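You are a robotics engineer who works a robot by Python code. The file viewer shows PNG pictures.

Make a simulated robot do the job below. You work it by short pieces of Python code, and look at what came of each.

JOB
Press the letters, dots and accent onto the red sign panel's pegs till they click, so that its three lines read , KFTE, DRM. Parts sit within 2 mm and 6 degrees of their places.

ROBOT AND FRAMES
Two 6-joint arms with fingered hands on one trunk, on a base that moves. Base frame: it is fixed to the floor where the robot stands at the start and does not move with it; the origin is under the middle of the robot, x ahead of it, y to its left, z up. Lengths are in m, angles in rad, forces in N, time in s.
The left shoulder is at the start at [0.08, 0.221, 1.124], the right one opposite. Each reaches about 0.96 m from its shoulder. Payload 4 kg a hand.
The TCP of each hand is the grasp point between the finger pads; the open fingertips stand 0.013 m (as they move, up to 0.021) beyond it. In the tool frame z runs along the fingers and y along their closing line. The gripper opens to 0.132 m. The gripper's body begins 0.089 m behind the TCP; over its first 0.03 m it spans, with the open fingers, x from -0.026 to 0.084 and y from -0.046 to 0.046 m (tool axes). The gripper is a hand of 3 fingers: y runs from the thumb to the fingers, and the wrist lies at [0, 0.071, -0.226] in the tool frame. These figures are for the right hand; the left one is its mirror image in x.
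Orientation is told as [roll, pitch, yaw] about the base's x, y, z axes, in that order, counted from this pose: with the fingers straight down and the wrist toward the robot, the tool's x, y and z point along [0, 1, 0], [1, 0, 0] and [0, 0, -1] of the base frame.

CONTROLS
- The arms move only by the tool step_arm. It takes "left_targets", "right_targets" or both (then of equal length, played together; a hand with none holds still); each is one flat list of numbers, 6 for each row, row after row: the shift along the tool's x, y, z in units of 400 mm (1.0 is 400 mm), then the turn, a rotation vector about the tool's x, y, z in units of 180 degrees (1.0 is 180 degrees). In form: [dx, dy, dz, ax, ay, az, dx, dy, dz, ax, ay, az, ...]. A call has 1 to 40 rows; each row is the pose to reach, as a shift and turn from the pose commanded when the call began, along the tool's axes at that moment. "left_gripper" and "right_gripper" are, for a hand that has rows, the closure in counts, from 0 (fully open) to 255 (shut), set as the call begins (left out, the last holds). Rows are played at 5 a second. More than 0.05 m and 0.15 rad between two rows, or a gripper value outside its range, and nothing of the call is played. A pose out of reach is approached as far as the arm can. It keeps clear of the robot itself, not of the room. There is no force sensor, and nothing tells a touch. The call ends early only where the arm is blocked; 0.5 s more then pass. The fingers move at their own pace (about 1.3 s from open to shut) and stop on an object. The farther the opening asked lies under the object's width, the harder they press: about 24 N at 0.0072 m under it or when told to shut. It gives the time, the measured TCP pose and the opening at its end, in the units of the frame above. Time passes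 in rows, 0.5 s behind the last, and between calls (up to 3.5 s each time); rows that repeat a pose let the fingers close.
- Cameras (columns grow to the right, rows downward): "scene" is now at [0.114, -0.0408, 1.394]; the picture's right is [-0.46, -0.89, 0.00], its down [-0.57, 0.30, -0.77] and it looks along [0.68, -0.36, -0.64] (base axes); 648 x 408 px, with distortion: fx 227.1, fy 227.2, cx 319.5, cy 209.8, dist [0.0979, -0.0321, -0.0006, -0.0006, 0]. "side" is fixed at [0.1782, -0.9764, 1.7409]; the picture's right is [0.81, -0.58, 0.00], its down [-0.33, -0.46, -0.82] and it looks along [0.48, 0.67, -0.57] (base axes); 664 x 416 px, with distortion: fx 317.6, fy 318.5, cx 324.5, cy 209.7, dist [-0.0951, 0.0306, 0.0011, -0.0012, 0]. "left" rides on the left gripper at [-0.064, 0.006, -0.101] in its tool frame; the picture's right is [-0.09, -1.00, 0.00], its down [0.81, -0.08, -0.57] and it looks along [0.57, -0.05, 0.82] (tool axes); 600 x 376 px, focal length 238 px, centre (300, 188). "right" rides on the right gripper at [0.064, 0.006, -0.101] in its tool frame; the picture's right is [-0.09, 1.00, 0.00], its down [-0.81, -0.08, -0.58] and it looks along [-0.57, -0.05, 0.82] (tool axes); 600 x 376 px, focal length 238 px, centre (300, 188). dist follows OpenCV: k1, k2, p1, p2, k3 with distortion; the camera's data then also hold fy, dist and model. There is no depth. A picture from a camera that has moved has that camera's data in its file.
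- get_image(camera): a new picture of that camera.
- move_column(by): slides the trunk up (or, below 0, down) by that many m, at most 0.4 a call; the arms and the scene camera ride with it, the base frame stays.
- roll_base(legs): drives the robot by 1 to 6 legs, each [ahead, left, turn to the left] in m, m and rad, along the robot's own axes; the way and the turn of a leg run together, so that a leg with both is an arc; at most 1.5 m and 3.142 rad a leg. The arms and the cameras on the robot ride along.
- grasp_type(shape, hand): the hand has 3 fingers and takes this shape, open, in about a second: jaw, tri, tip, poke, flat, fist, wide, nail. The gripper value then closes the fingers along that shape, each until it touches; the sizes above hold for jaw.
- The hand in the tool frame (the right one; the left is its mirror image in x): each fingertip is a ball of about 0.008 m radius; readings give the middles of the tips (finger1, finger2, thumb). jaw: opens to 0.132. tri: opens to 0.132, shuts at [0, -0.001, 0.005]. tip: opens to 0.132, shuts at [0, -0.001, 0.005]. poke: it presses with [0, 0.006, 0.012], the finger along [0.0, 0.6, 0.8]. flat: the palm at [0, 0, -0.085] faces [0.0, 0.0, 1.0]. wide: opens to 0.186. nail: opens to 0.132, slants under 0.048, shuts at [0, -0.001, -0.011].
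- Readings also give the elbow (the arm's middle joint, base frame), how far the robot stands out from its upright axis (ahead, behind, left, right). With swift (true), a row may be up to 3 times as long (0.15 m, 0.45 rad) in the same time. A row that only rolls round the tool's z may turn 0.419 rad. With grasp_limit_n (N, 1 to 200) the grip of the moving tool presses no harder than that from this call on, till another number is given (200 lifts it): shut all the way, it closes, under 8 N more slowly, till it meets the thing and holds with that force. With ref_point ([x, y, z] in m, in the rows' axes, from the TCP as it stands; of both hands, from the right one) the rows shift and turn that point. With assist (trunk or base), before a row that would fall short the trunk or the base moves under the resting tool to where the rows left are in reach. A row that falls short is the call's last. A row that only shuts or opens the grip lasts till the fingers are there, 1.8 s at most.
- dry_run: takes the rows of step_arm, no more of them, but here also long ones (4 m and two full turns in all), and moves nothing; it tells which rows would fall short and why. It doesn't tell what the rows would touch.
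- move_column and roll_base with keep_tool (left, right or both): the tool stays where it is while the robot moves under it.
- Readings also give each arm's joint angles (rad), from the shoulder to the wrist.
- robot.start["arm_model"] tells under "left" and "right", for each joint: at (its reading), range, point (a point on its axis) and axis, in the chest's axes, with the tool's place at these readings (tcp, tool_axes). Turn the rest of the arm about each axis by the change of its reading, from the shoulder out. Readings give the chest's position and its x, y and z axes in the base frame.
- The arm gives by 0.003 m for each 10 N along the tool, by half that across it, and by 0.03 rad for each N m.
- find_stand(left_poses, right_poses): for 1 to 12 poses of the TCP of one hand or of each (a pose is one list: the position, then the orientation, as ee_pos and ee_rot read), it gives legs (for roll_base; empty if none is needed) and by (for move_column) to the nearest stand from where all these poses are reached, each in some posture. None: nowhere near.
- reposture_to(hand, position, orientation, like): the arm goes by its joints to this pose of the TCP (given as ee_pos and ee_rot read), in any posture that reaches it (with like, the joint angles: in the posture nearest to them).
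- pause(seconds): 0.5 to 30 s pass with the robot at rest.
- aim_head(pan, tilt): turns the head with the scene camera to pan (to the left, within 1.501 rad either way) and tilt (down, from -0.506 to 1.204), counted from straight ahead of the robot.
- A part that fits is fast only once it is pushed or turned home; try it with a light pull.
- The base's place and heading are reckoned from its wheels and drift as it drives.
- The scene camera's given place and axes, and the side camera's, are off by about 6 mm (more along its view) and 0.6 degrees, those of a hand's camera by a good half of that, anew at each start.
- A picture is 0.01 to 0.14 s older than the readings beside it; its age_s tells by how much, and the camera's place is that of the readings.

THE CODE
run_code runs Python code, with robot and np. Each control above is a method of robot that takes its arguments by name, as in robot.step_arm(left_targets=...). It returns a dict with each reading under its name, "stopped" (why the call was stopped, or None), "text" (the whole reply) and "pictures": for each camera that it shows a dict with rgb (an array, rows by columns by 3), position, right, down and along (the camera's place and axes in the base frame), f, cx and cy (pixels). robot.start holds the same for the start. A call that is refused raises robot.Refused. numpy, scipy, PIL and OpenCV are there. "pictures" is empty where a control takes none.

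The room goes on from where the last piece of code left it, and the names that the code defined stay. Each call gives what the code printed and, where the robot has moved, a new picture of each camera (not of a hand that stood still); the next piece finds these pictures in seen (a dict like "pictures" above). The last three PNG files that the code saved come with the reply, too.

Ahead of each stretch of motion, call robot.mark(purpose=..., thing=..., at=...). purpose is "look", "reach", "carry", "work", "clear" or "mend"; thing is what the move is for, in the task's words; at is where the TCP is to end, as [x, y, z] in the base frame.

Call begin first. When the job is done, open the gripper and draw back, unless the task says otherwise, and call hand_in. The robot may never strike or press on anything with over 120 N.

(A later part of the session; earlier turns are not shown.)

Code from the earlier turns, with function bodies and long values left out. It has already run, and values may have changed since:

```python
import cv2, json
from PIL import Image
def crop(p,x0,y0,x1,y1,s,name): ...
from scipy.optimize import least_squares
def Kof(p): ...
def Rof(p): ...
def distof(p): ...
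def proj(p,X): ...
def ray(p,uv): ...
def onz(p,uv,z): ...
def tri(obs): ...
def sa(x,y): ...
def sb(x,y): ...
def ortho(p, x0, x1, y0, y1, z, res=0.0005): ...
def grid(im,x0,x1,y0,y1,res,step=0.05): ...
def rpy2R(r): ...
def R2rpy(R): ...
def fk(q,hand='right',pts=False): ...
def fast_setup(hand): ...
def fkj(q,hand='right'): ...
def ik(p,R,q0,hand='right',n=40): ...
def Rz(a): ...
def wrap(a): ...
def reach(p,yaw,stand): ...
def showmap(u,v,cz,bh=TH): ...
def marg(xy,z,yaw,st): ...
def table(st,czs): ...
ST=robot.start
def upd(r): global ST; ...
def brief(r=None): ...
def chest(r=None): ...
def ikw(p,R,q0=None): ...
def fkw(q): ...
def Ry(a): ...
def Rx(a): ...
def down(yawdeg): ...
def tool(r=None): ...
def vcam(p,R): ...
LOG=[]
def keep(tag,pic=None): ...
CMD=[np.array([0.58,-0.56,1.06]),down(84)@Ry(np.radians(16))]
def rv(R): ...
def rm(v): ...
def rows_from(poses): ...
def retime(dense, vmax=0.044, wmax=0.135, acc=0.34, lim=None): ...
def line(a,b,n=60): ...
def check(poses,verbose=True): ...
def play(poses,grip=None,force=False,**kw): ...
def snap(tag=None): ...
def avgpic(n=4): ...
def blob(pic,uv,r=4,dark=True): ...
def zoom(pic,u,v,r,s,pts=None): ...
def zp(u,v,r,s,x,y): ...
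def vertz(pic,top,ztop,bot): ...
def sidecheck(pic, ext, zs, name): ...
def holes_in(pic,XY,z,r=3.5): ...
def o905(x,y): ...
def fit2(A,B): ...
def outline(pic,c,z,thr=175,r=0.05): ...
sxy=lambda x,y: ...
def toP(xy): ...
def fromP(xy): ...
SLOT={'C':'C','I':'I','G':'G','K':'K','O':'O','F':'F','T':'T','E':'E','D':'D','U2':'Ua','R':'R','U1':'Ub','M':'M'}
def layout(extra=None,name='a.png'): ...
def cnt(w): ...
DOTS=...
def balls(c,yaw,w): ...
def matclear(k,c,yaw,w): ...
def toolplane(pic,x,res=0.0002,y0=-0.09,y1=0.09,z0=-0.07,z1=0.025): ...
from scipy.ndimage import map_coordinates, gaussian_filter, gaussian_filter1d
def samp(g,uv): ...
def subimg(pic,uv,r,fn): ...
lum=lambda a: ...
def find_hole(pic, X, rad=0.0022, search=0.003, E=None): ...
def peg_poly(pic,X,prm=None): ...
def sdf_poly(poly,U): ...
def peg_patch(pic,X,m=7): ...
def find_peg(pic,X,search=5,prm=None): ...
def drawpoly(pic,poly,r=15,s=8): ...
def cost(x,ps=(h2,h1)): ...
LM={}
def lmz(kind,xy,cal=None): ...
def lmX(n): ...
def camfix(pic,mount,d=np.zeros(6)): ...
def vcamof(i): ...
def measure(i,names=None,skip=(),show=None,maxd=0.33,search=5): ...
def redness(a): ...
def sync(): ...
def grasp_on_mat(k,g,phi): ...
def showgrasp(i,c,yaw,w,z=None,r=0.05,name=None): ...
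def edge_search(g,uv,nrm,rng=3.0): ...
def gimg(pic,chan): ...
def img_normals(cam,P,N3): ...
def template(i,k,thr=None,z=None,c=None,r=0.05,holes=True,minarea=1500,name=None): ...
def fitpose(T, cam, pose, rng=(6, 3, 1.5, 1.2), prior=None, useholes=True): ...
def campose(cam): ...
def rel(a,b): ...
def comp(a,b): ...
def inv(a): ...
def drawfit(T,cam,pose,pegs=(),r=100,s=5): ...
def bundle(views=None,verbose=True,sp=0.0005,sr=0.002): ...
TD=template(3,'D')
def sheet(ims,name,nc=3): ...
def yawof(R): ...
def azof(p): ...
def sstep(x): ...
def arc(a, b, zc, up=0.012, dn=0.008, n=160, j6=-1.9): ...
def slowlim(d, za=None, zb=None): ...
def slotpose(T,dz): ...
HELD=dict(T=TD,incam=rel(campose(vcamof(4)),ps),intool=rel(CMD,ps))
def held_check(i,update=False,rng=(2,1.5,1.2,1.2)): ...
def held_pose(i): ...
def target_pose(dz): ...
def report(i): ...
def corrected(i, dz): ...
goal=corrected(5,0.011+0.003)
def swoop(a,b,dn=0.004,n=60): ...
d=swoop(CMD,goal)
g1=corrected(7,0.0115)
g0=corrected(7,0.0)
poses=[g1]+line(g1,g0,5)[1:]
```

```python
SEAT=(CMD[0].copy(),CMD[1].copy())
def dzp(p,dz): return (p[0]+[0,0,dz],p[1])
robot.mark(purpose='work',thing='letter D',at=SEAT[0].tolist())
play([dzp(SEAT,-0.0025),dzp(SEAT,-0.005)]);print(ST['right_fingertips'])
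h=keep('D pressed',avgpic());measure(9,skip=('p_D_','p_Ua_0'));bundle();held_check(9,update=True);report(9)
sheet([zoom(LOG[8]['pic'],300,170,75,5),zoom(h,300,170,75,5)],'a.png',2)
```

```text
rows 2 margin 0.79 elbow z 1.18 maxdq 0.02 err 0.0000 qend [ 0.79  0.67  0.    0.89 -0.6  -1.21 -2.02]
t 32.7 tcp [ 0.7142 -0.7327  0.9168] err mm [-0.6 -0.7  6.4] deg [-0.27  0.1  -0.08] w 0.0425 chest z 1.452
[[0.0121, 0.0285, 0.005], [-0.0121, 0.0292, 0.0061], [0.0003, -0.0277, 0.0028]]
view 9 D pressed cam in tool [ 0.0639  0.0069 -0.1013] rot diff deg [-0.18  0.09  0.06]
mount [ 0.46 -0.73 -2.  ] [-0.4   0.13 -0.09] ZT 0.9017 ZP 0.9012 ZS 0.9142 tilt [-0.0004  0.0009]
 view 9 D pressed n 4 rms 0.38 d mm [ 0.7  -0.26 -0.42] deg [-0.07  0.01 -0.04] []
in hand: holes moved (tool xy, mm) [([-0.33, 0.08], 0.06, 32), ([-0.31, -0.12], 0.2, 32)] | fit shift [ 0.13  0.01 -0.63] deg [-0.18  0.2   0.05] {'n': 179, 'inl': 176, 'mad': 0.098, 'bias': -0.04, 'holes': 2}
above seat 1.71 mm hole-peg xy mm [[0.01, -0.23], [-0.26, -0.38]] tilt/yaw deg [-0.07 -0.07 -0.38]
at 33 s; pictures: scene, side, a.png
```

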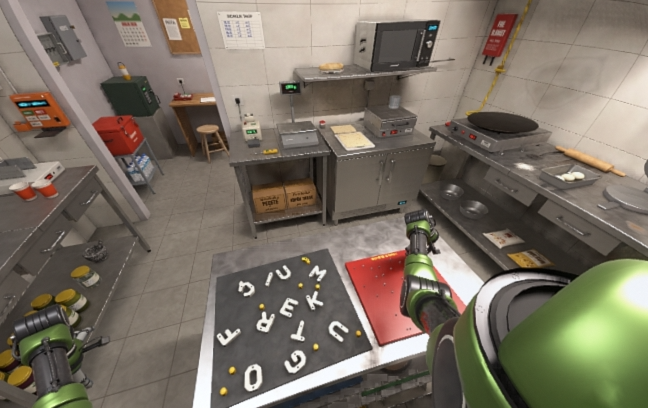

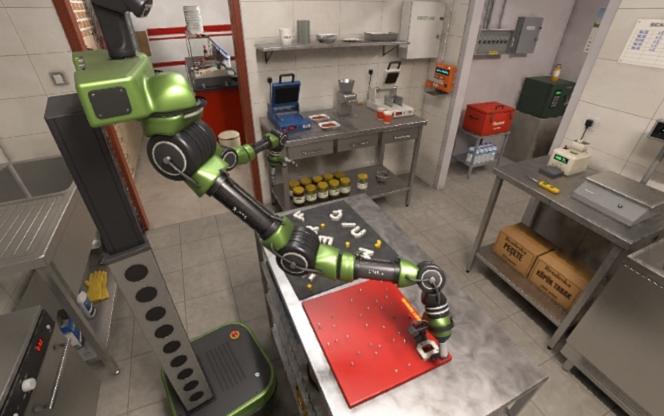

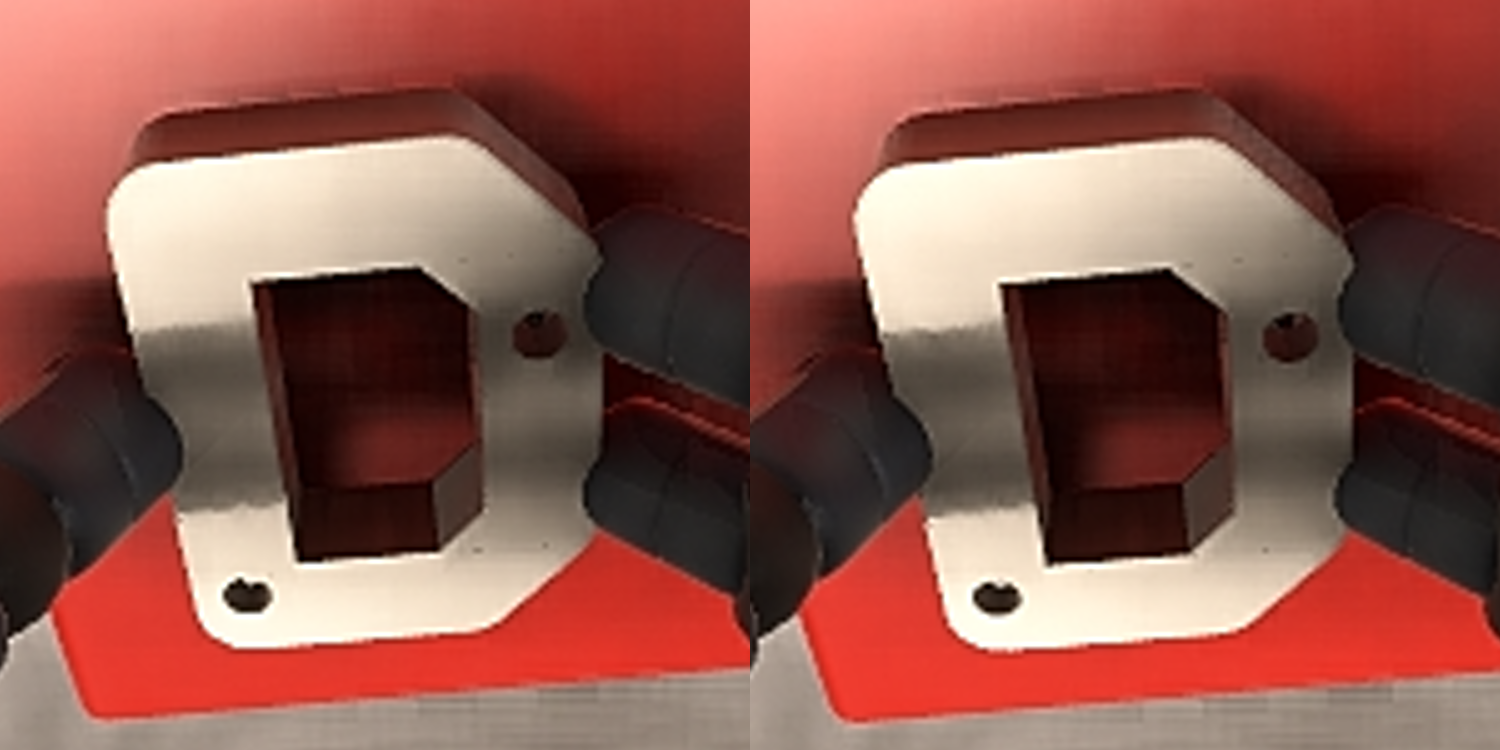

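```python
def thick_profile(T,cam,pose,ts=np.arange(0.010,0.018,0.0001)):
    g=gimg(cam,0);P=np.c_[T['P'],np.zeros(len(T['P']))]@pose[1].T+pose[0];N=np.c_[T['N'],np.zeros(len(P))]@pose[1].T
    v=cam['position']-P;face=(v*N).sum(1)/np.abs(v[:,2]);m=face>0.25
    out=[]
    for t in ts:
        B=P[m]-pose[1][:,2]*t;uv,nn=img_normals(cam,B,(N[m],pose[1][:,2]))
        a=uv-0.5*nn;b=uv+0.5*nn
        out.append(np.mean(np.clip(map_coordinates(g,[a[:,1],a[:,0]],order=3)-map_coordinates(g,[b[:,1],b[:,0]],order=3),-10,40)))
    out=np.array(out);return round(ts[out.argmax()]*1e3,2),round(out.max(),1),int(m.sum())
TU=template(2,'U2');TK=template(2,'K',thr=175)
for T,views in ((TD,(2,3)),(TU,(0,2,3)),(TK,(0,2,3))):
    for i in views: print(T['k'],i,thick_profile(T,vcamof(i),(T['org'],np.eye(3))))
sheet([TU['im'],TK['im'],zoom(h,333,162,12,21),zoom(h,274,214,12,21)],'a.png',2)
```

```text
D 2 (np.float64(13.1), np.float64(37.0), 50)
D 3 (np.float64(13.0), np.float64(37.1), 60)
U2 0 (np.float64(13.1), np.float64(26.5), 136)
U2 2 (np.float64(13.1), np.float64(36.5), 129)
U2 3 (np.float64(13.0), np.float64(30.7), 132)
K 0 (np.float64(14.1), np.float64(28.1), 147)
K 2 (np.float64(13.8), np.float64(18.2), 139)
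K 3 (np.float64(14.0), np.float64(10.2), 142)
at 33 s; pictures: a.png
```

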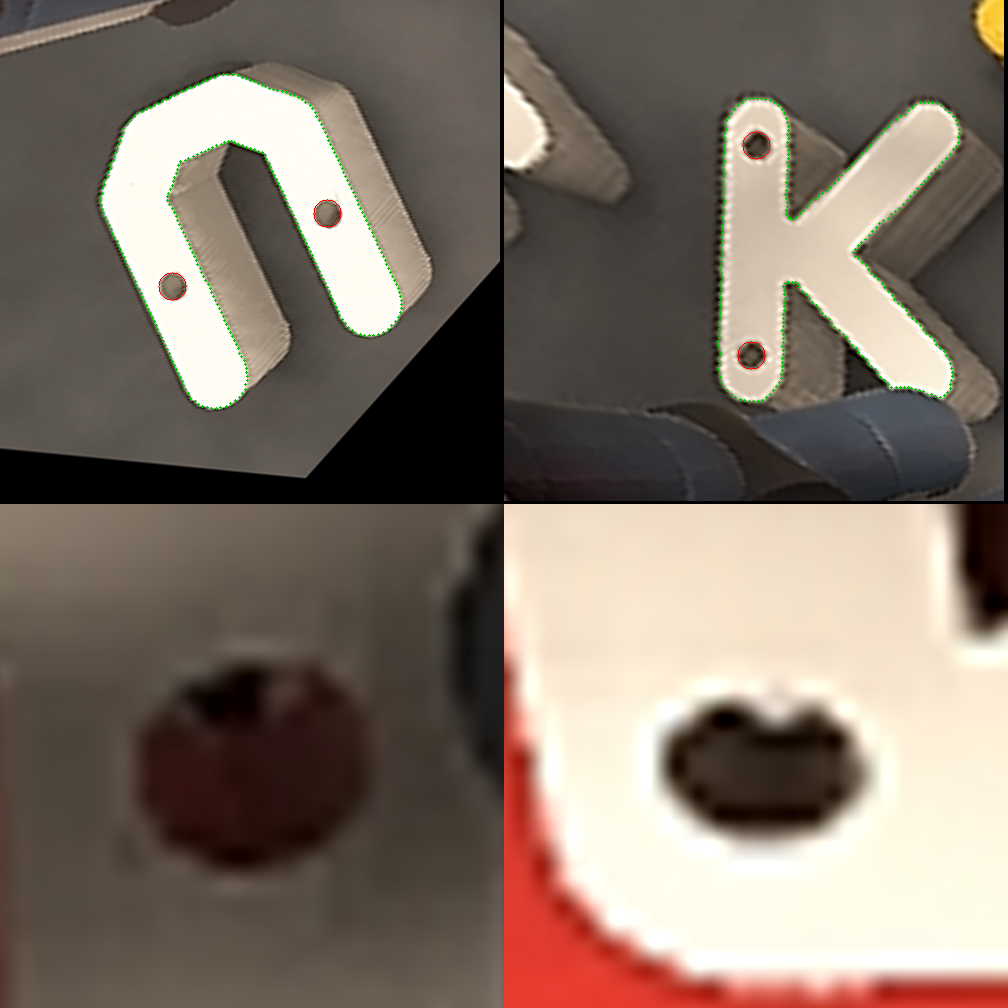

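```python
play([dzp(SEAT,-0.0075),dzp(SEAT,-0.0095)]);print(ST['right_fingertips'])
h=keep('D pressed 2',avgpic());measure(10,skip=('p_D_','p_Ua_0'));bundle();held_check(10,update=True);report(10)
sheet([zoom(LOG[9]['pic'],300,170,75,5),zoom(h,300,170,75,5)],'a.png',2)
```

```text
rows 2 margin 0.81 elbow z 1.18 maxdq 0.04 err 0.0000 qend [ 0.79  0.68  0.    0.85 -0.6  -1.19 -2.01]
t 33.4 tcp [ 0.7151 -0.732   0.9165] err mm [ 0.3 -0.  10.6] deg [-0.48  0.21 -0.19] w 0.0429 chest z 1.4515
[[0.0123, 0.0298, 0.0045], [-0.0121, 0.0292, 0.0061], [0.0003, -0.0277, 0.0028]]
view 10 D pressed 2 cam in tool [ 0.0646  0.0056 -0.1009] rot diff deg [-0.21 -0.09 -0.09]
mount [ 0.53 -0.75 -1.98] [-0.4   0.12 -0.09] ZT 0.9017 ZP 0.9012 ZS 0.9142 tilt [-0.0005  0.0009]
 view 10 D pressed 2 n 4 rms 0.24 d mm [ 0.39 -0.11 -0.2 ] deg [-0.03 -0.01 -0.02] []
in hand: holes moved (tool xy, mm) [([-0.2, 0.07], 0.09, 32), ([-0.15, -0.0], 0.25, 32)] | fit shift [ 0.02  0.03 -0.24] deg [-0.07  0.04 -0.05] {'n': 180, 'inl': 177, 'mad': 0.111, 'bias': -0.04, 'holes': 0}
above seat 1.70 mm hole-peg xy mm [[0.05, -0.31], [-0.15, -0.42]] tilt/yaw deg [-0.18 -0.15 -0.28]
at 33 s; pictures: scene, side, a.png
```

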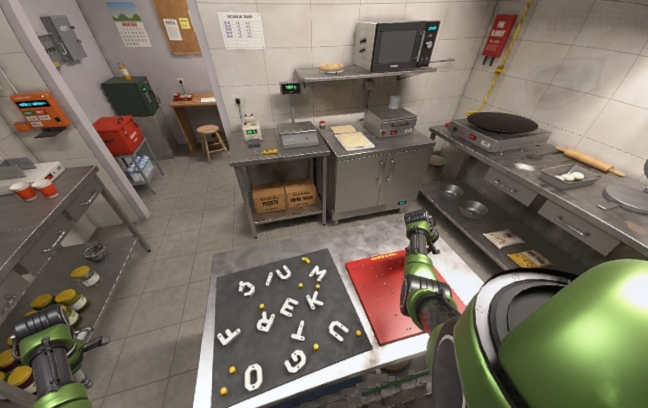

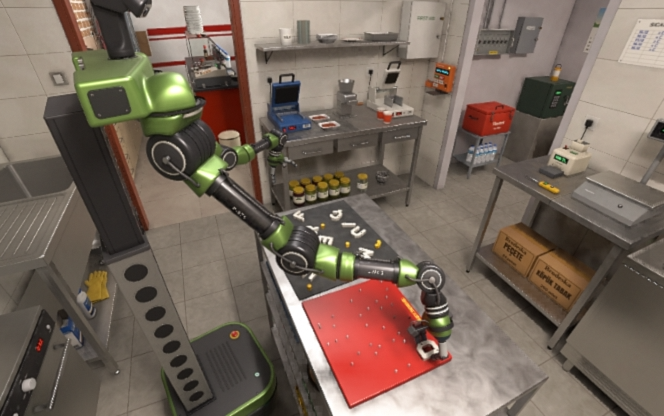

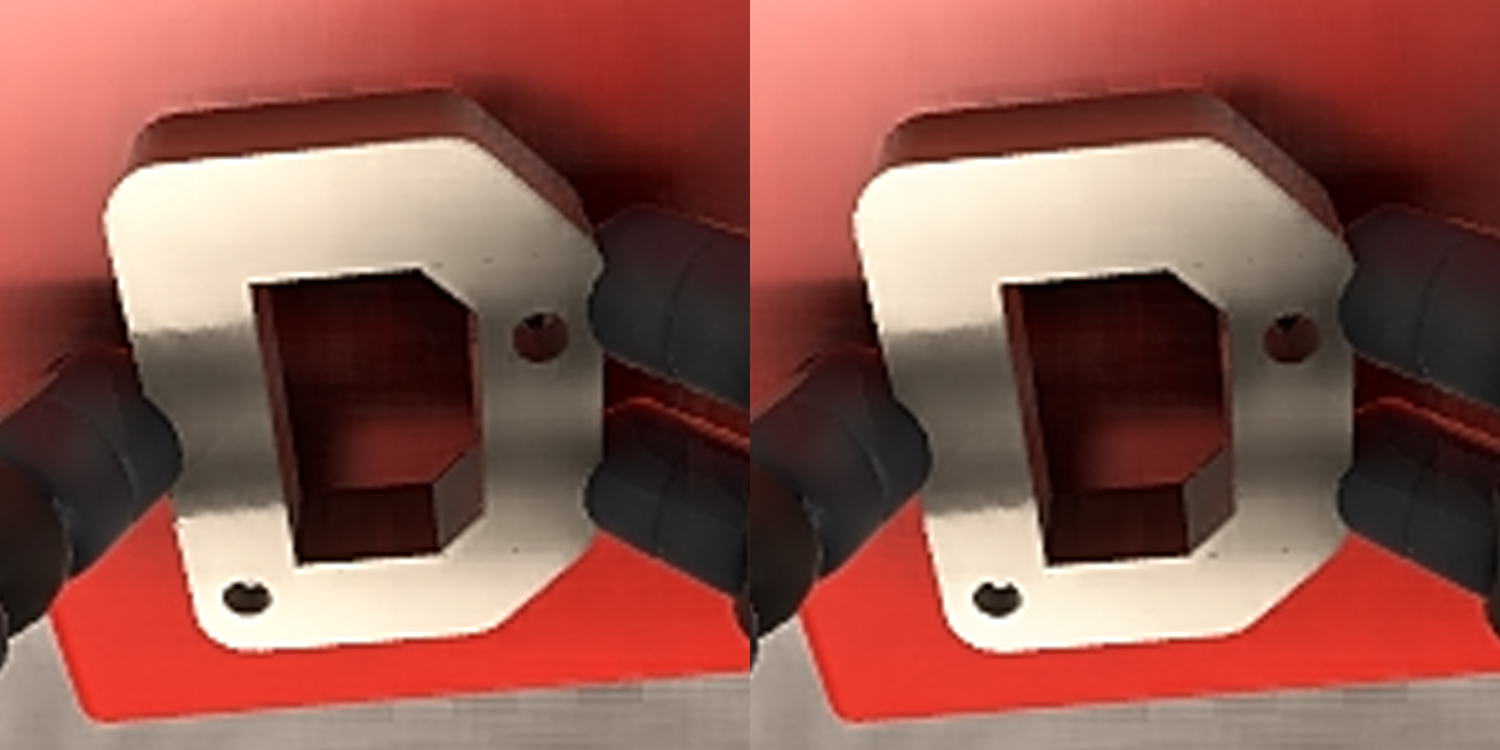

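```python
play([dzp(SEAT,-0.003),dzp(SEAT,0.002),dzp(SEAT,0.0038)]);print(ST['right_fingertips'])
h=keep('D pulled',avgpic());measure(11,skip=('p_D_','p_Ua_0'));bundle();held_check(11,update=True);report(11)
for i in (8,9,10,11): print(i,{n:np.round(v[0]-LOG[8]['obs'][n][0],2).tolist() for n,v in LOG[i]['obs'].items() if n in LOG[8]['obs']})
sheet([zoom(LOG[10]['pic'],300,170,75,5),zoom(h,300,170,75,5)],'a.png',2)
```

```text
rows 3 margin 0.78 elbow z 1.18 maxdq 0.03 err 0.0000 qend [ 0.79  0.68  0.    0.89 -0.59 -1.22 -2.03]
t 34.4 tcp [ 0.7156 -0.7328  0.918 ] err mm [ 0.8 -0.8 -1.2] deg [ 0.02  0.09 -0.08] w 0.0424 chest z 1.4514
[[0.0125, 0.0284, 0.0046], [-0.0121, 0.0292, 0.0061], [0.0004, -0.0295, 0.0027]]
view 11 D pulled cam in tool [ 0.0644  0.0081 -0.1001] rot diff deg [-0.04  0.01  0.02]
mount [ 0.56 -0.69 -1.89] [-0.4   0.13 -0.1 ] ZT 0.9017 ZP 0.9012 ZS 0.9142 tilt [-0.0004  0.0008]
 view 11 D pulled n 5 rms 0.28 d mm [-0.41 -0.84 -0.08] deg [-0.05  0.02  0.01] []
in hand: holes moved (tool xy, mm) [([0.46, -0.29], 0.04, 31), ([0.73, -0.05], 0.16, 32)] | fit shift [-0.04 -0.21  0.9 ] deg [0.23 0.12 0.07] {'n': 178, 'inl': 177, 'mad': 0.106, 'bias': -0.04, 'holes': 2}
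above seat 1.48 mm hole-peg xy mm [[0.17, -0.11], [-0.05, -0.23]] tilt/yaw deg [-0.03  0.08 -0.32]
8 {'p_Ua_1': [0.0, 0.0], 'p_dUa1_0': [0.0, 0.0], 'p_dUa2_0': [0.0, 0.0], 'p_R_1': [0.0, 0.0]}
9 {'p_Ua_1': [1.5, 0.81], 'p_dUa1_0': [1.03, 0.25], 'p_dUa2_0': [1.63, 0.17], 'p_R_1': [1.47, 1.13]}
10 {'p_Ua_1': [2.15, 1.11], 'p_dUa1_0': [1.61, 0.39], 'p_dUa2_0': [2.82, 0.29], 'p_R_1': [2.04, 1.52]}
11 {'p_Ua_1': [-0.09, 0.18], 'p_dUa1_0': [-0.12, 0.02], 'p_dUa2_0': [0.09, -0.0], 'p_R_1': [-0.29, 0.14]}
at 34 s; pictures: scene, side, a.png
```

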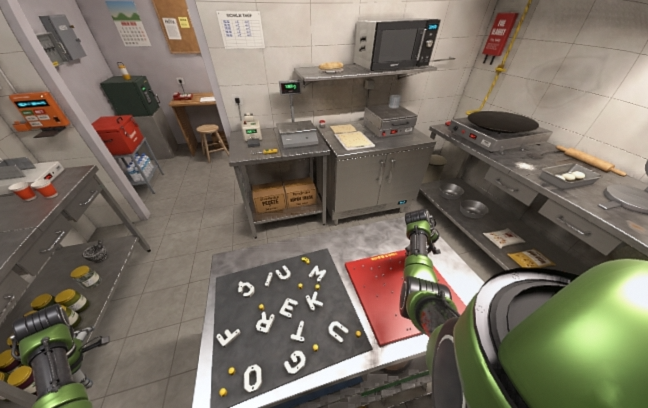

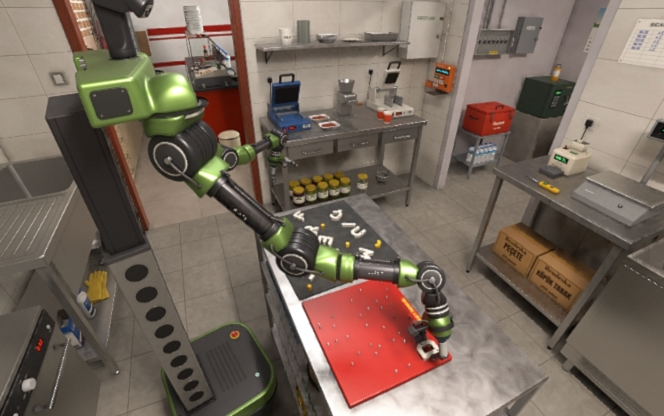

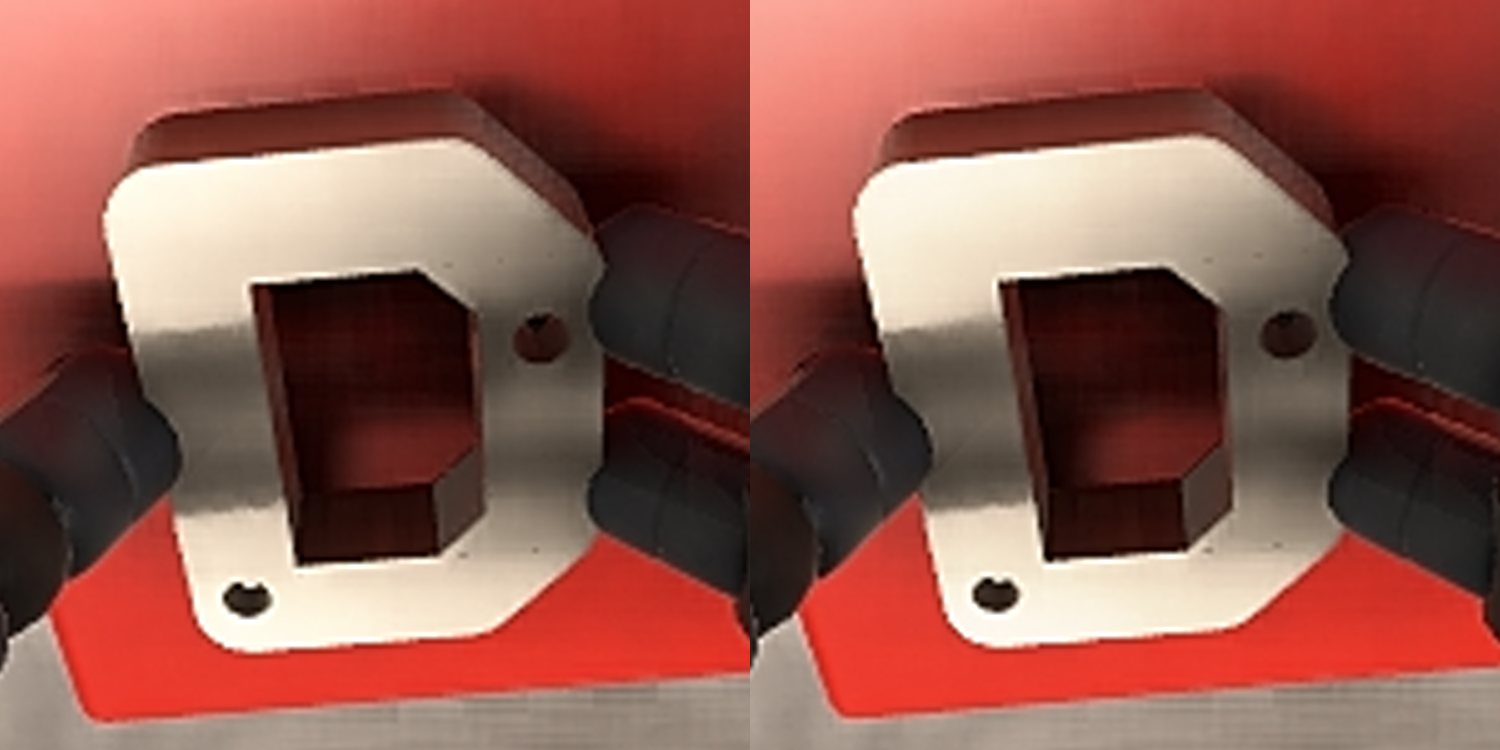

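```python
def textpatch(i,z,X0,X1,res=0.0002):
    cam=vcamof(i);xs=np.arange(X0,X1,res);ys=np.arange(-0.146,-0.172,-res);XX,YY=np.meshgrid(xs,ys)
    W=fromP(np.c_[XX.ravel(),YY.ravel()]);uv=proj(cam,np.c_[W,np.full(len(W),z)]).reshape(*XX.shape,2).astype(np.float32)
    return cv2.remap(cam['rgb'],uv[...,0],uv[...,1],cv2.INTER_CUBIC)
def ncc(a,b):
    f=lambda x:(lambda g:g-gaussian_filter(g,15))(gaussian_filter(x[...,1].astype(float),3))
    a=f(a)[15:-15,15:-15];b=f(b)[15:-15,15:-15];return (a*b).sum()/np.sqrt((a*a).sum()*(b*b).sum())
for i,j in ((0,5),(0,6),(0,8),(5,6),(5,8)):
    zs=np.arange(0.897,0.908,0.0002);s=[ncc(textpatch(i,z,0.02,0.065),textpatch(j,z,0.02,0.065)) for z in zs]
    print(i,j,round(zs[np.argmax(s)],4),round(max(s),2))
sheet([textpatch(i,0.9025,-0.07,0.08) for i in (0,5,6,8)],'a.png',1)
ims=[]
for i,n in ((8,'p_dUa1_0'),(8,'p_dUa2_0'),(8,'p_Ua_1'),(8,'p_R_1'),(5,'p_Ub_0'),(5,'p_D_1'),(6,'p_R_0'),(5,'p_R_0')):
    c=vcamof(i);ims.append(drawpoly(c,peg_poly(c,lmX(n)-[0,0,.0055]),19,10))
sheet(ims,'b.png',4)
```

```text
0 5 0.9008 0.72
0 6 0.9018 0.66
0 8 0.9016 0.74
5 6 0.9024 0.82
5 8 0.9018 0.81
at 34 s; pictures: a.png, b.png
```

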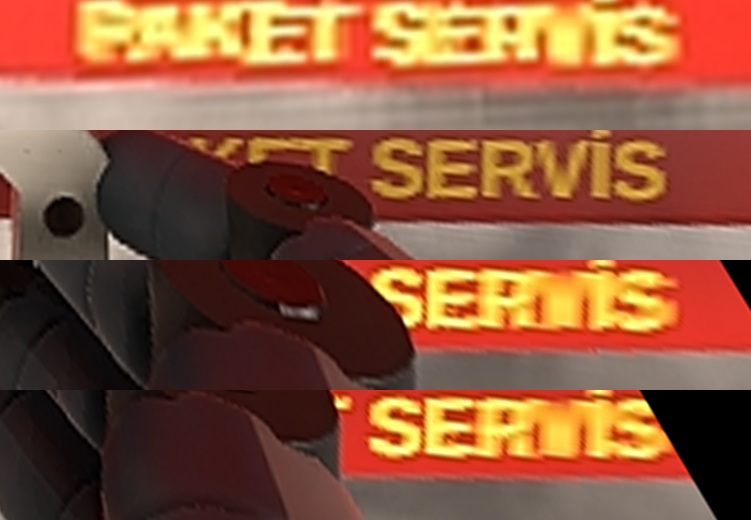

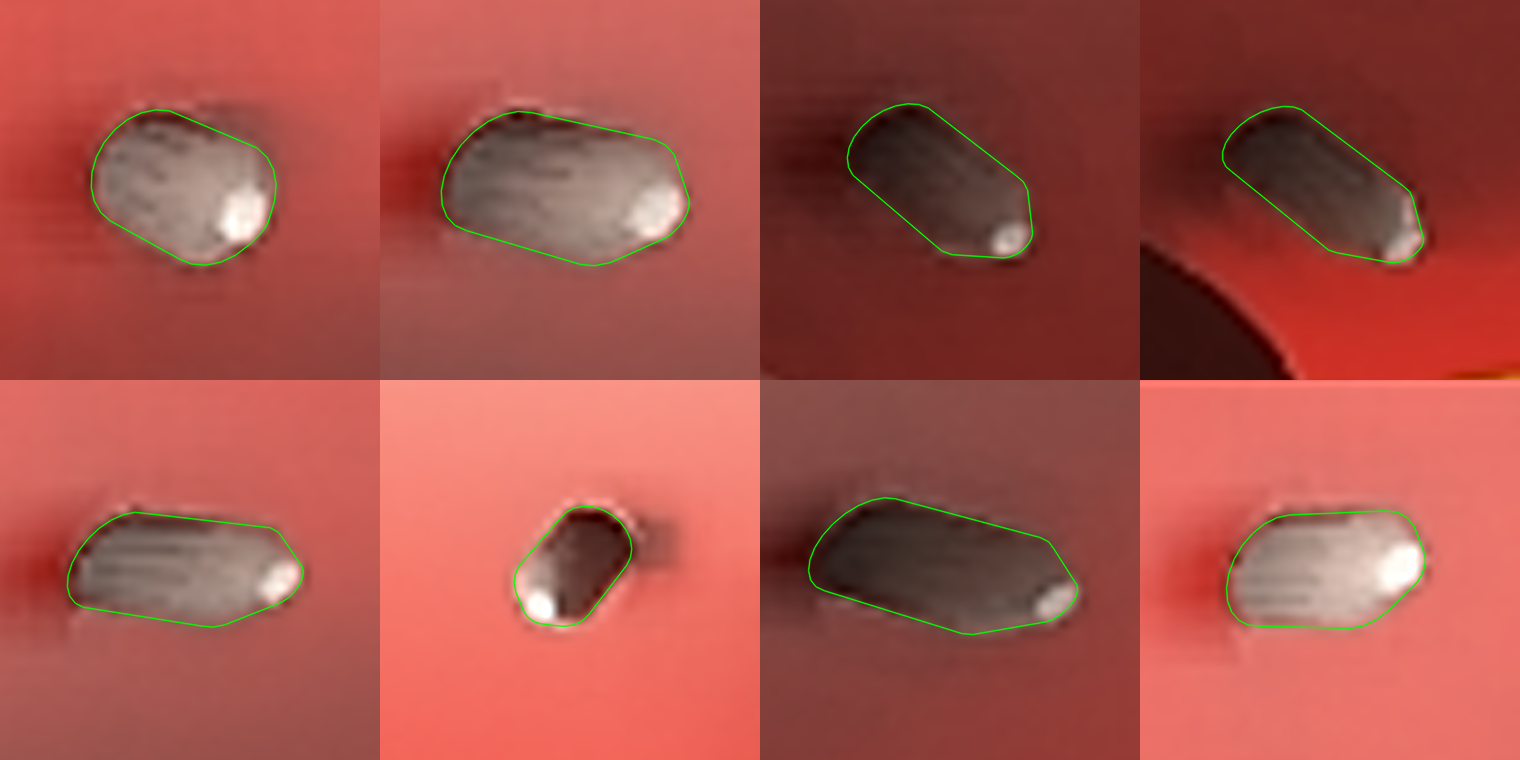

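```python
PEGR,PEGH,PEGT,PEGRT=0.00242,0.0107,0.0029,0.00105
def placed(k):
    for i in range(2):
        n='p_%s_%d'%(SLOT[k],i);LM[n]['gone']=True;LM['s_%s_%d'%(k,i)]=dict(xy=LM[n]['xy'].copy(),kind='set')
def remeasure_pegs():
    for i,v in enumerate(LOG):
        c=vcamof(i)
        for n in list(v.get('obs',{})):
            if LM[n]['kind']=='peg':
                f=find_peg(c,lmX(n)-[0,0,.0055],2)
                if f: v['obs'][n]=(f['uv'],0.3 if f['con']>0.25 else 0.8)
remeasure_pegs();LOG[7]['obs']={};bundle()
placed('D')
def find_dot(cam,X,rad=0.007,search=0.004):
    # centre of a dot's bright top face
    X=np.array(X,float);uv=proj(cam,X)[0]
    if not(12<uv[0]<588 and 12<uv[1]<364): return None
    g,o=subimg(cam,uv,45,lambda a:0.5*(a[...,0]+a[...,1])-0.3*a[...,2]);g=gaussian_filter(g,0.6)
    an=np.linspace(0,2*np.pi,48,endpoint=False);D=np.c_[np.cos(an),np.sin(an),0*an]
    gx=np.arange(-search,search+1e-9,0.0004);G=np.stack(np.meshgrid(gx,gx,[0]),-1).reshape(-1,3)
    ring=lambda r:samp(g,proj(cam,(X+G[:,None]+r*D[None]).reshape(-1,3)).reshape(len(G),-1,2)-o)
    c=X+G[np.clip(ring(rad-.0008)-ring(rad+.0008),-20,50).mean(1).argmax()]
    for it in range(2):
        uv,nn=img_normals(cam,c+rad*D,(D,np.array([0,0,1.])));s,gr,ins,ok=edge_search(g,uv-o,nn,1.5);ok&=gr>8
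        if ok.sum()<20: return None
        pts=onz(cam,(uv+s[:,None]*nn)[ok],X[2])[:,:2]*1e3
        f=least_squares(lambda x:np.linalg.norm(pts-x[:2],axis=1)-x[2],[*(c[:2]*1e3),rad*1e3],loss='cauchy',f_scale=0.15)
        c=np.r_[f.x[:2]/1e3,X[2]];rad=f.x[2]/1e3
    return dict(X=c,uv=proj(cam,c)[0],r=rad*1e3,rms=float(np.median(np.abs(f.fun))),n=int((np.abs(f.fun)<.35).sum()))
for n,xy in DOTS.items():
    obs=[]
    for i in (0,1,2,3,4):
        f=find_dot(vcamof(i),[*xy,0.9045],search=0.005)
        if f and f['n']>=36 and 6<f['r']<8: obs.append((vcamof(i),f['uv'],f['r'],i))
    if len(obs)>1:
        X,e=tri([o[:2] for o in obs]);print(n,np.round(X,4),[(o[3],round(o[2],2)) for o in obs],np.round(np.abs(e).max(),2))
    else: print(n,[(o[3],np.round(onz(o[0],o[1],0.9045)[0],4)) for o in obs])
```

```text
mount [ 0.6  -0.74 -1.87] [-0.39  0.12 -0.1 ] ZT 0.9017 ZP 0.9015 ZS 0.9145 tilt [-0.0003  0.0006]
 view 11 D pulled n 5 rms 0.39 d mm [-0.54 -0.91  0.13] deg [-0.02  0.    0.01] []
d1 [(0, array([ 0.581 , -0.3251,  0.9045]))]
d2 [ 0.7962 -0.2819  0.9038] [(0, np.float64(7.53)), (1, np.float64(7.58)), (2, np.float64(7.43)), (3, np.float64(7.54)), (4, np.float64(7.56))] 0.12
d3 [ 0.8328 -0.2241  0.9038] [(0, np.float64(7.64)), (1, np.float64(7.56)), (2, np.float64(7.6)), (3, np.float64(7.56)), (4, np.float64(7.62))] 0.08
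d4 [(1, array([ 0.8228, -0.0641,  0.9045]))]
d5 [ 0.6113 -0.1801  0.9041] [(1, np.float64(7.58)), (2, np.float64(7.57))] 0.07
d6 []
d7 []
at 34 s; pictures: none, as the robot has not moved
```

```python
DOTS.update(d1=(0.5812,-0.3245),d2=(0.7962,-0.2819),d3=(0.8328,-0.2241),d4=(0.8232,-0.0637),d5=(0.6113,-0.1801))
DH=0.0151;DR=0.0075
def leave(tgt,zc,w,thing,neutral=None,nxt=None):
    a=neutral or (CMD[0].copy(),CMD[1].copy())
    d=arc(a,tgt,zc,up=0.016,dn=0.02)
    poses=[a]+retime(d,lim=slowlim(d,za=1,zb=1))
    return poses
tgt=(np.array([*DOTS['d1'],0.945]),down(125))
poses=leave(tgt,0.96,0.058,'',neutral=dzp(SEAT,0.0015))
robot.mark(purpose='clear',thing='letter D',at=poses[3][0].tolist())
print(matclear('d1',DOTS['d1'],125,0.025))
play(poses,grip=cnt(0.057))
robot.mark(purpose='reach',thing='a dot',at=[*DOTS['d1'],0.904])
upd(robot.grasp_type(shape='tri',hand='right'));print(ST['right_shape'],ST['right_fingertips'],ST['right_gripper_width'])
```

```text
{'U2': np.float64(13.6), 'd1': np.float64(6.0)}
rows 17 margin 0.24 elbow z 1.07 maxdq 0.20 err 0.0000 qend [ 0.11 -0.36  0.    2.29 -0.51 -1.44 -2.36]
t 39.0 tcp [ 0.5818 -0.3263  0.9449] err mm [ 0.6 -1.8 -0.1] deg [-0.19  0.07  0.08] w 0.0566 chest z 1.452
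tri [[0.0125, 0.0725, 0.0061], [-0.0127, 0.0733, 0.0065], [-0.001, -0.0735, 0.0039]] 0.1308
at 40 s; pictures: scene, right, side
```

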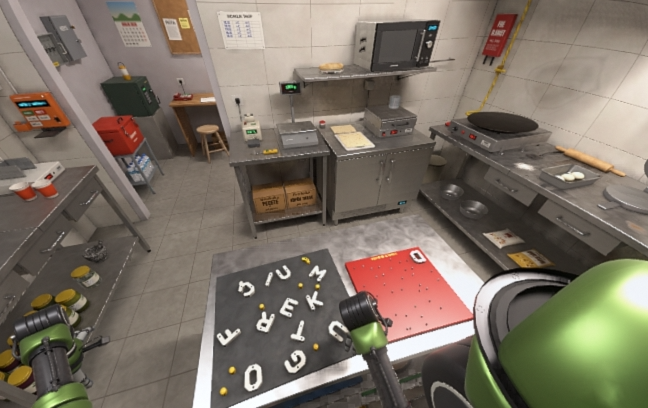

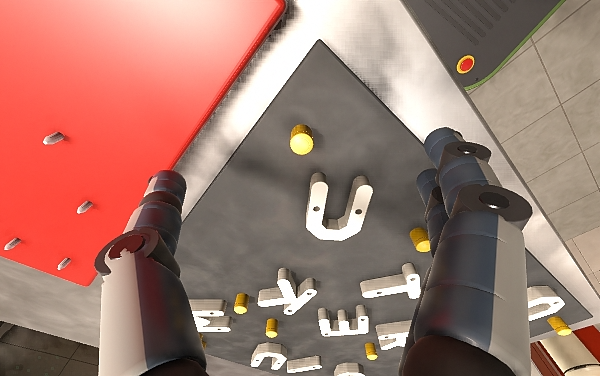

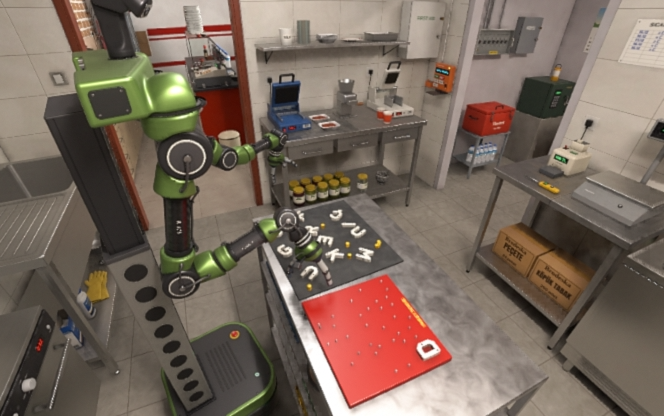

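```python
def occl_skip(): return ()
keep('over d1',avgpic());i=len(LOG)-1;measure(i);bundle()
f=find_dot(vcamof(i),[*DOTS['d1'],0.9038],DR);print(f);DOTS['d1']=tuple(f['X'][:2])
tgt=(np.array([*DOTS['d1'],0.926]),down(125))
play(line(CMD,tgt,5)[1:],grip=cnt(0.026));print(ST['right_fingertips'])
```

```text
view 12 over d1 cam in tool [ 0.0638  0.0069 -0.1017] rot diff deg [-0.18  0.1  -0.1 ]
mount [ 0.09 -0.71 -2.05] [-0.4   0.07 -0.02] ZT 0.9017 ZP 0.9017 ZS 0.9147 tilt [0.0001 0.0009]
 view 12 over d1 n 6 rms 0.32 d mm [-0.01 -0.4   0.1 ] deg [ 0.01 -0.03  0.04] []
{'X': array([ 0.58154331, -0.32462541,  0.9038    ]), 'uv': array([301.0932167 , 143.74749531]), 'r': np.float64(7.579061026949451), 'rms': 0.06849829819058195, 'n': 47}
rows 4 margin 0.30 elbow z 1.09 maxdq 0.02 err 0.0000 qend [ 0.13 -0.37  0.    2.23 -0.51 -1.38 -2.34]
t 41.3 tcp [ 0.5815 -0.3248  0.9252] err mm [-0.  -0.2 -0.8] deg [-0.19  0.07  0.08] w 0.0472 chest z 1.452
[[0.0117, 0.0333, 0.0058], [-0.0119, 0.0326, 0.0062], [0.0005, -0.0311, 0.0042]]
at 42 s; pictures: scene, right, side
```

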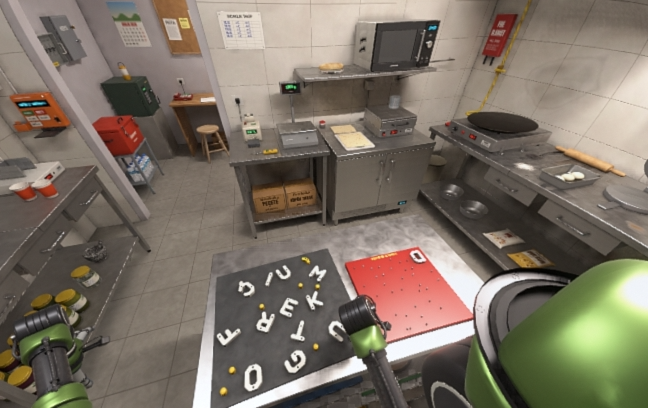

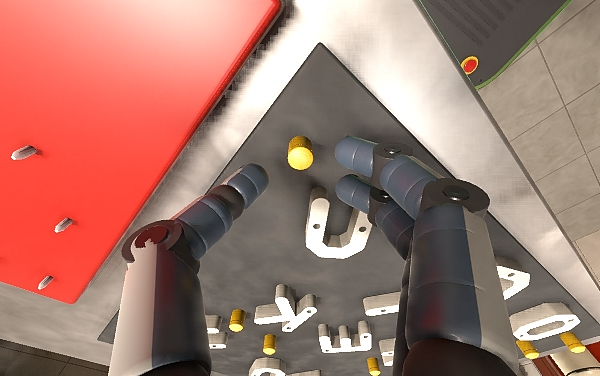

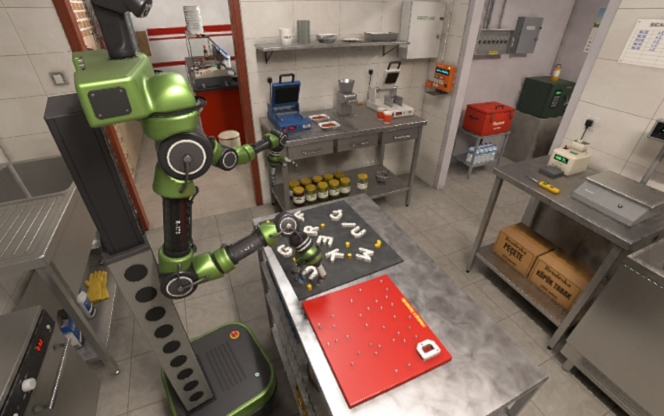

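```python
def dotgrasp(n,yaw,z=0.9043):
    R=down(yaw);return (np.array([*DOTS[n],z])-R@[0,0.0026,0],R)
tgt=dotgrasp('d1',125)
robot.mark(purpose='reach',thing='a dot',at=tgt[0].tolist())
d=swoop(CMD,tgt,dn=0.012)
play(retime(d,lim=slowlim(d,zb=1)),grip=cnt(0.019));print(ST['right_fingertips'])
h=keep('at d1',avgpic());i=len(LOG)-1;measure(i);bundle()
f=find_dot(vcamof(i),[*DOTS['d1'],0.9038],DR);print(f, CMD[1].T@(f['X']-CMD[0]))
Image.fromarray(zoom(h,300,170,70,7)).save('a.png')
```

```text
rows 3 margin 0.36 elbow z 1.09 maxdq 0.03 err 0.0000 qend [ 0.14 -0.37  0.    2.17 -0.51 -1.32 -2.31]
t 42.9 tcp [ 0.5829 -0.3264  0.9034] err mm [-0.1  0.4 -0.9] deg [-0.19  0.07  0.08] w 0.0197 chest z 1.452
[[0.0122, 0.0168, 0.0052], [-0.0123, 0.0171, 0.0045], [0.0002, -0.0184, 0.004]]
view 13 at d1 cam in tool [ 0.0648  0.0052 -0.1021] rot diff deg [-0.21  0.07 -0.11]
mount [ 0.21 -0.88 -2.07] [-0.42  0.04 -0.01] ZT 0.9017 ZP 0.9017 ZS 0.9147 tilt [0.0003 0.001 ]
 view 13 at d1 n 4 rms 0.24 d mm [-0.64  0.16  0.29] deg [-0.04 -0.01  0.01] []
{'X': array([ 0.5812744 , -0.32370302,  0.9038    ]), 'uv': array([305.95122728, 178.18469867]), 'r': np.float64(7.509497549348412), 'rms': 0.04700035234204014, 'n': 46} [-0.00030879  0.00350982  0.0005    ]
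at 43 s; pictures: scene, right, side, a.png
```

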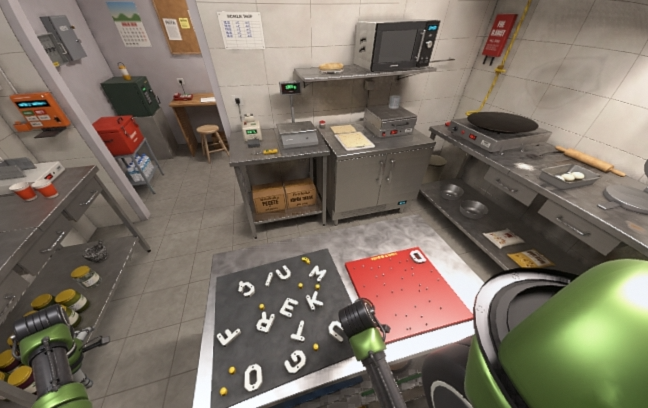

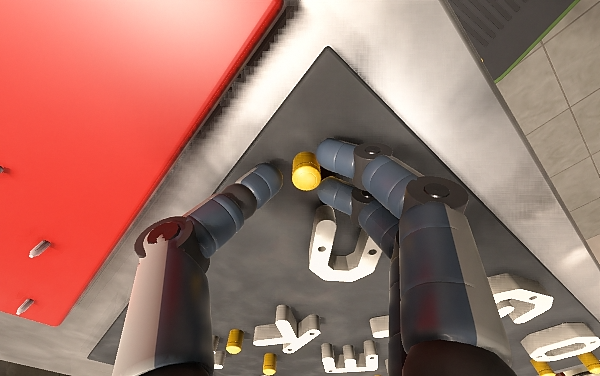

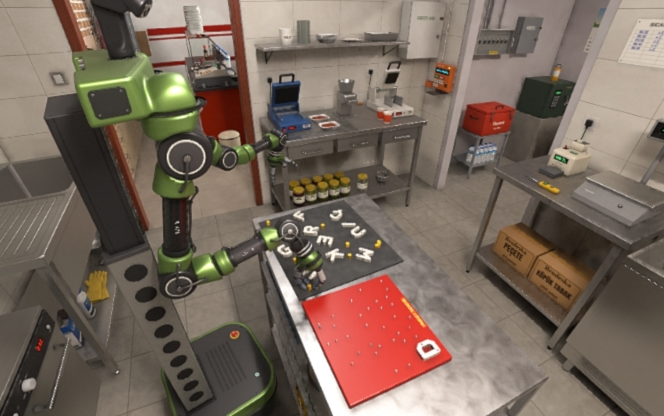

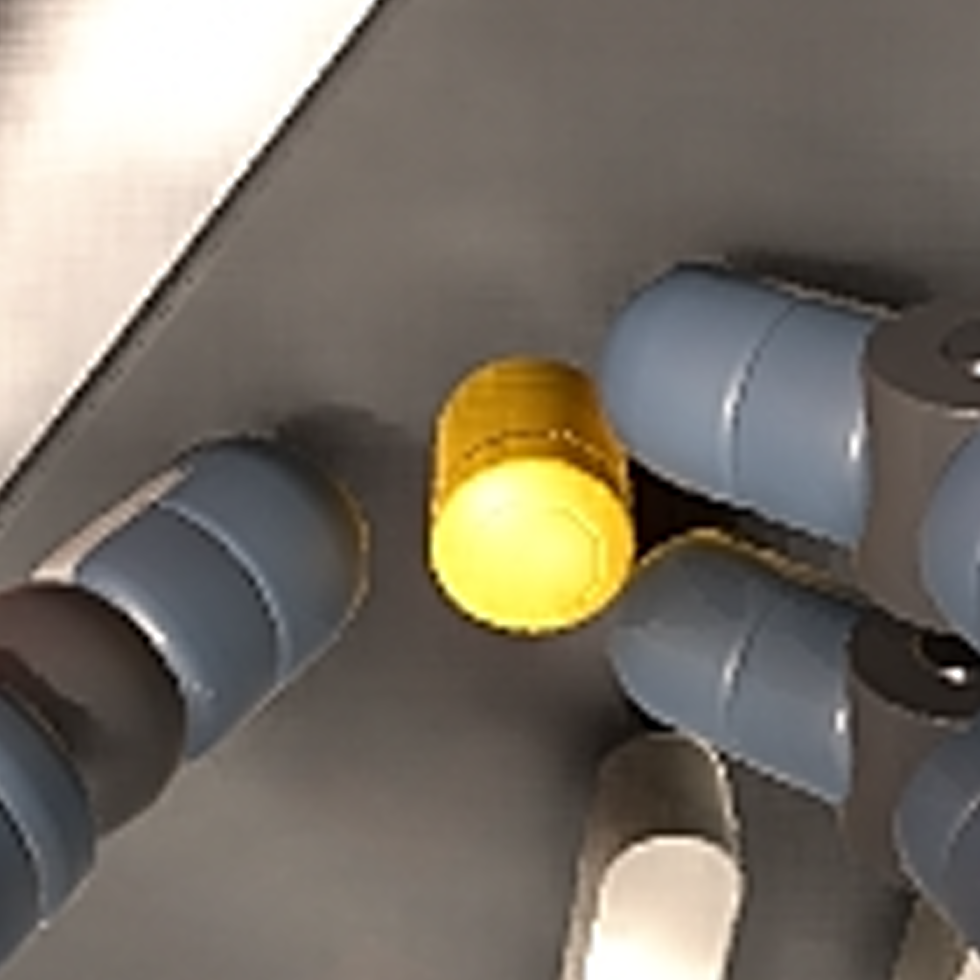

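```python
def yel(a): return np.clip((0.5*(a[...,0]+a[...,1])-a[...,2]),-20,255)
def fitdot(cam,pose,prior=(0.0006,0.08),ret=False):
    # pose of the dot's top face; uses the top rim and the yellow side's silhouette
    a=cam['rgb'].astype(float)
    g1=gaussian_filter(0.5*(a[...,0]+a[...,1])-0.3*a[...,2],0.6) if False else gaussian_filter(a[...,1],0.6)
    g2=gaussian_filter(100*np.clip((a[...,1]-a[...,2])/(a[...,1]+15),0,1),0.6)
    an=np.linspace(0,2*np.pi,60,endpoint=False);D=np.c_[np.cos(an),np.sin(an),0*an];t,R=pose[0].copy(),pose[1].copy()
    for it,rg in enumerate((5,2.5,1.5,1.5)):
        v=R.T@(cam['position']-t);va=np.arctan2(v[1],v[0]);ha=np.arccos(DR/np.hypot(v[0],v[1]))
        ab=va+np.linspace(-ha,ha,30);Db=np.c_[np.cos(ab),np.sin(ab),0*ab]
        uv1,n1=img_normals(cam,(DR*D)@R.T+t,(D@R.T,R[:,2]));s1,gr1,_,ok1=edge_search(g1,uv1,n1,rg);ok1&=gr1>8
        Pb=DR*Db-[0,0,DH];uv2,n2=img_normals(cam,Pb@R.T+t,(Db@R.T,R[:,2]))
        Ps=[];n3=[]
        for sg in(-1,1):
            d=np.array([np.cos(va+sg*ha),np.sin(va+sg*ha),0]);P=np.array([DR*d-[0,0,z] for z in np.linspace(0.002,DH-.001,8)]);Ps.append(P)
            u=proj(cam,P@R.T+t);tt=u[-1]-u[0];tt/=np.linalg.norm(tt);n=np.array([tt[1],-tt[0]]);o=proj(cam,(P[3]+1e-3*d)@R.T+t)[0]-u[3];n3+=[n*np.sign(n@o)]*8
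        Pb=np.vstack([Pb,*Ps]);n2=np.vstack([n2,n3]);uv2=proj(cam,Pb@R.T+t)
        s2,gr2,_,ok2=edge_search(g2,uv2,n2,rg);ok2&=gr2>8
        PP=np.vstack([(DR*D)[ok1],Pb[ok2]]);NN=np.vstack([n1[ok1],n2[ok2]]);TG=np.vstack([(uv1+s1[:,None]*n1)[ok1],(uv2+s2[:,None]*n2)[ok2]]);kind=np.r_[np.zeros(ok1.sum()),np.ones(ok2.sum())]
        def res(x):
            R1=rm([x[3],x[4],0])@R;t1=t+x[:3]
            e=(((proj(cam,PP@R1.T+t1)-TG)*NN).sum(1)+np.where(kind==0,x[5],x[6]))/0.3
            return np.r_[e,(t1-pose[0])[2]/prior[0]*3,rv(R1@pose[1].T)[:2]/prior[1],x[5]/0.1,x[6]/0.1]
        f=least_squares(res,np.zeros(7),loss='cauchy' if it else 'soft_l1',f_scale=1.0 if it>1 else 3,x_scale=[1e-3]*3+[1e-2]*2+[.3]*2)
        t=t+f.x[:3];R=rm([f.x[3],f.x[4],0])@R
    e=f.fun[:len(PP)]*.3;c=proj(cam,t-R[:,2]*DH/2)[0];r=35;s=7;im=zoom(cam,c[0],c[1],r,s)
    for x in (proj(cam,np.vstack([DR*D,Pb])@R.T+t)-c+r)*s*16: cv2.circle(im,(int(x[0]),int(x[1])),20,(0,0,255),-1,cv2.LINE_AA,4)
    return (t,R),dict(top=int((np.abs(e[kind==0])<.6).sum()),side=int((np.abs(e[kind==1])<.6).sum()),mad=round(float(np.median(np.abs(e))),2),bias=np.round(f.x[5:7],2).tolist(),im=im)
p0,inf0=fitdot(vcamof(13),(f['X'],np.eye(3)));print(np.round((p0[0]-f['X'])*1e3,2),np.round(np.degrees(rv(p0[1])),1),{k:v for k,v in inf0.items() if k!='im'})
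play([(CMD[0].copy(),CMD[1].copy())],grip=255,grasp_limit_n=7);print(ST['right_fingertips'])
h=keep('d1 gripped',avgpic());i=len(LOG)-1;measure(i);bundle()
p1,inf1=fitdot(vcamof(i),p0);print(np.round(CMD[1].T@(p1[0]-p0[0])*1e3,2),np.round(np.degrees(CMD[1].T@rv(p1[1])),1),{k:v for k,v in inf1.items() if k!='im'})
sheet([inf0['im'],inf1['im']],'a.png',2)
```

```text
[ 0.03  0.03 -0.01] [-1.  -1.3 -0. ] {'top': 58, 'side': 29, 'mad': 0.16, 'bias': [-0.05, 0.41]}
rows 1 margin 0.39 elbow z 1.09 maxdq 0.01 err 0.0000 qend [ 0.14 -0.37  0.    2.17 -0.51 -1.32 -2.31]
t 44.2 tcp [ 0.5829 -0.3265  0.9032] err mm [-0.1  0.3 -1.1] deg [-0.19  0.07  0.08] w 0.0063 chest z 1.452
[[0.0115, 0.0104, 0.005], [-0.0118, 0.0088, 0.0054], [-0.0002, -0.0111, 0.0021]]
view 14 d1 gripped cam in tool [ 0.0648  0.0052 -0.1022] rot diff deg [-0.21  0.07 -0.1 ]
mount [ 0.29 -1.01 -2.06] [-0.43  0.03 -0.02] ZT 0.9017 ZP 0.9016 ZS 0.9146 tilt [0.0004 0.001 ]
 view 14 d1 gripped n 3 rms 0.16 d mm [-0.52  0.12  0.1 ] deg [-0.04 -0.01  0.01] []
[-1.36 -0.91 -0.02] [ 1.5  2.9 -0.1] {'top': 55, 'side': 19, 'mad': 0.19, 'bias': [-0.01, 0.02]}
at 44 s; pictures: scene, right, side, a.png
```

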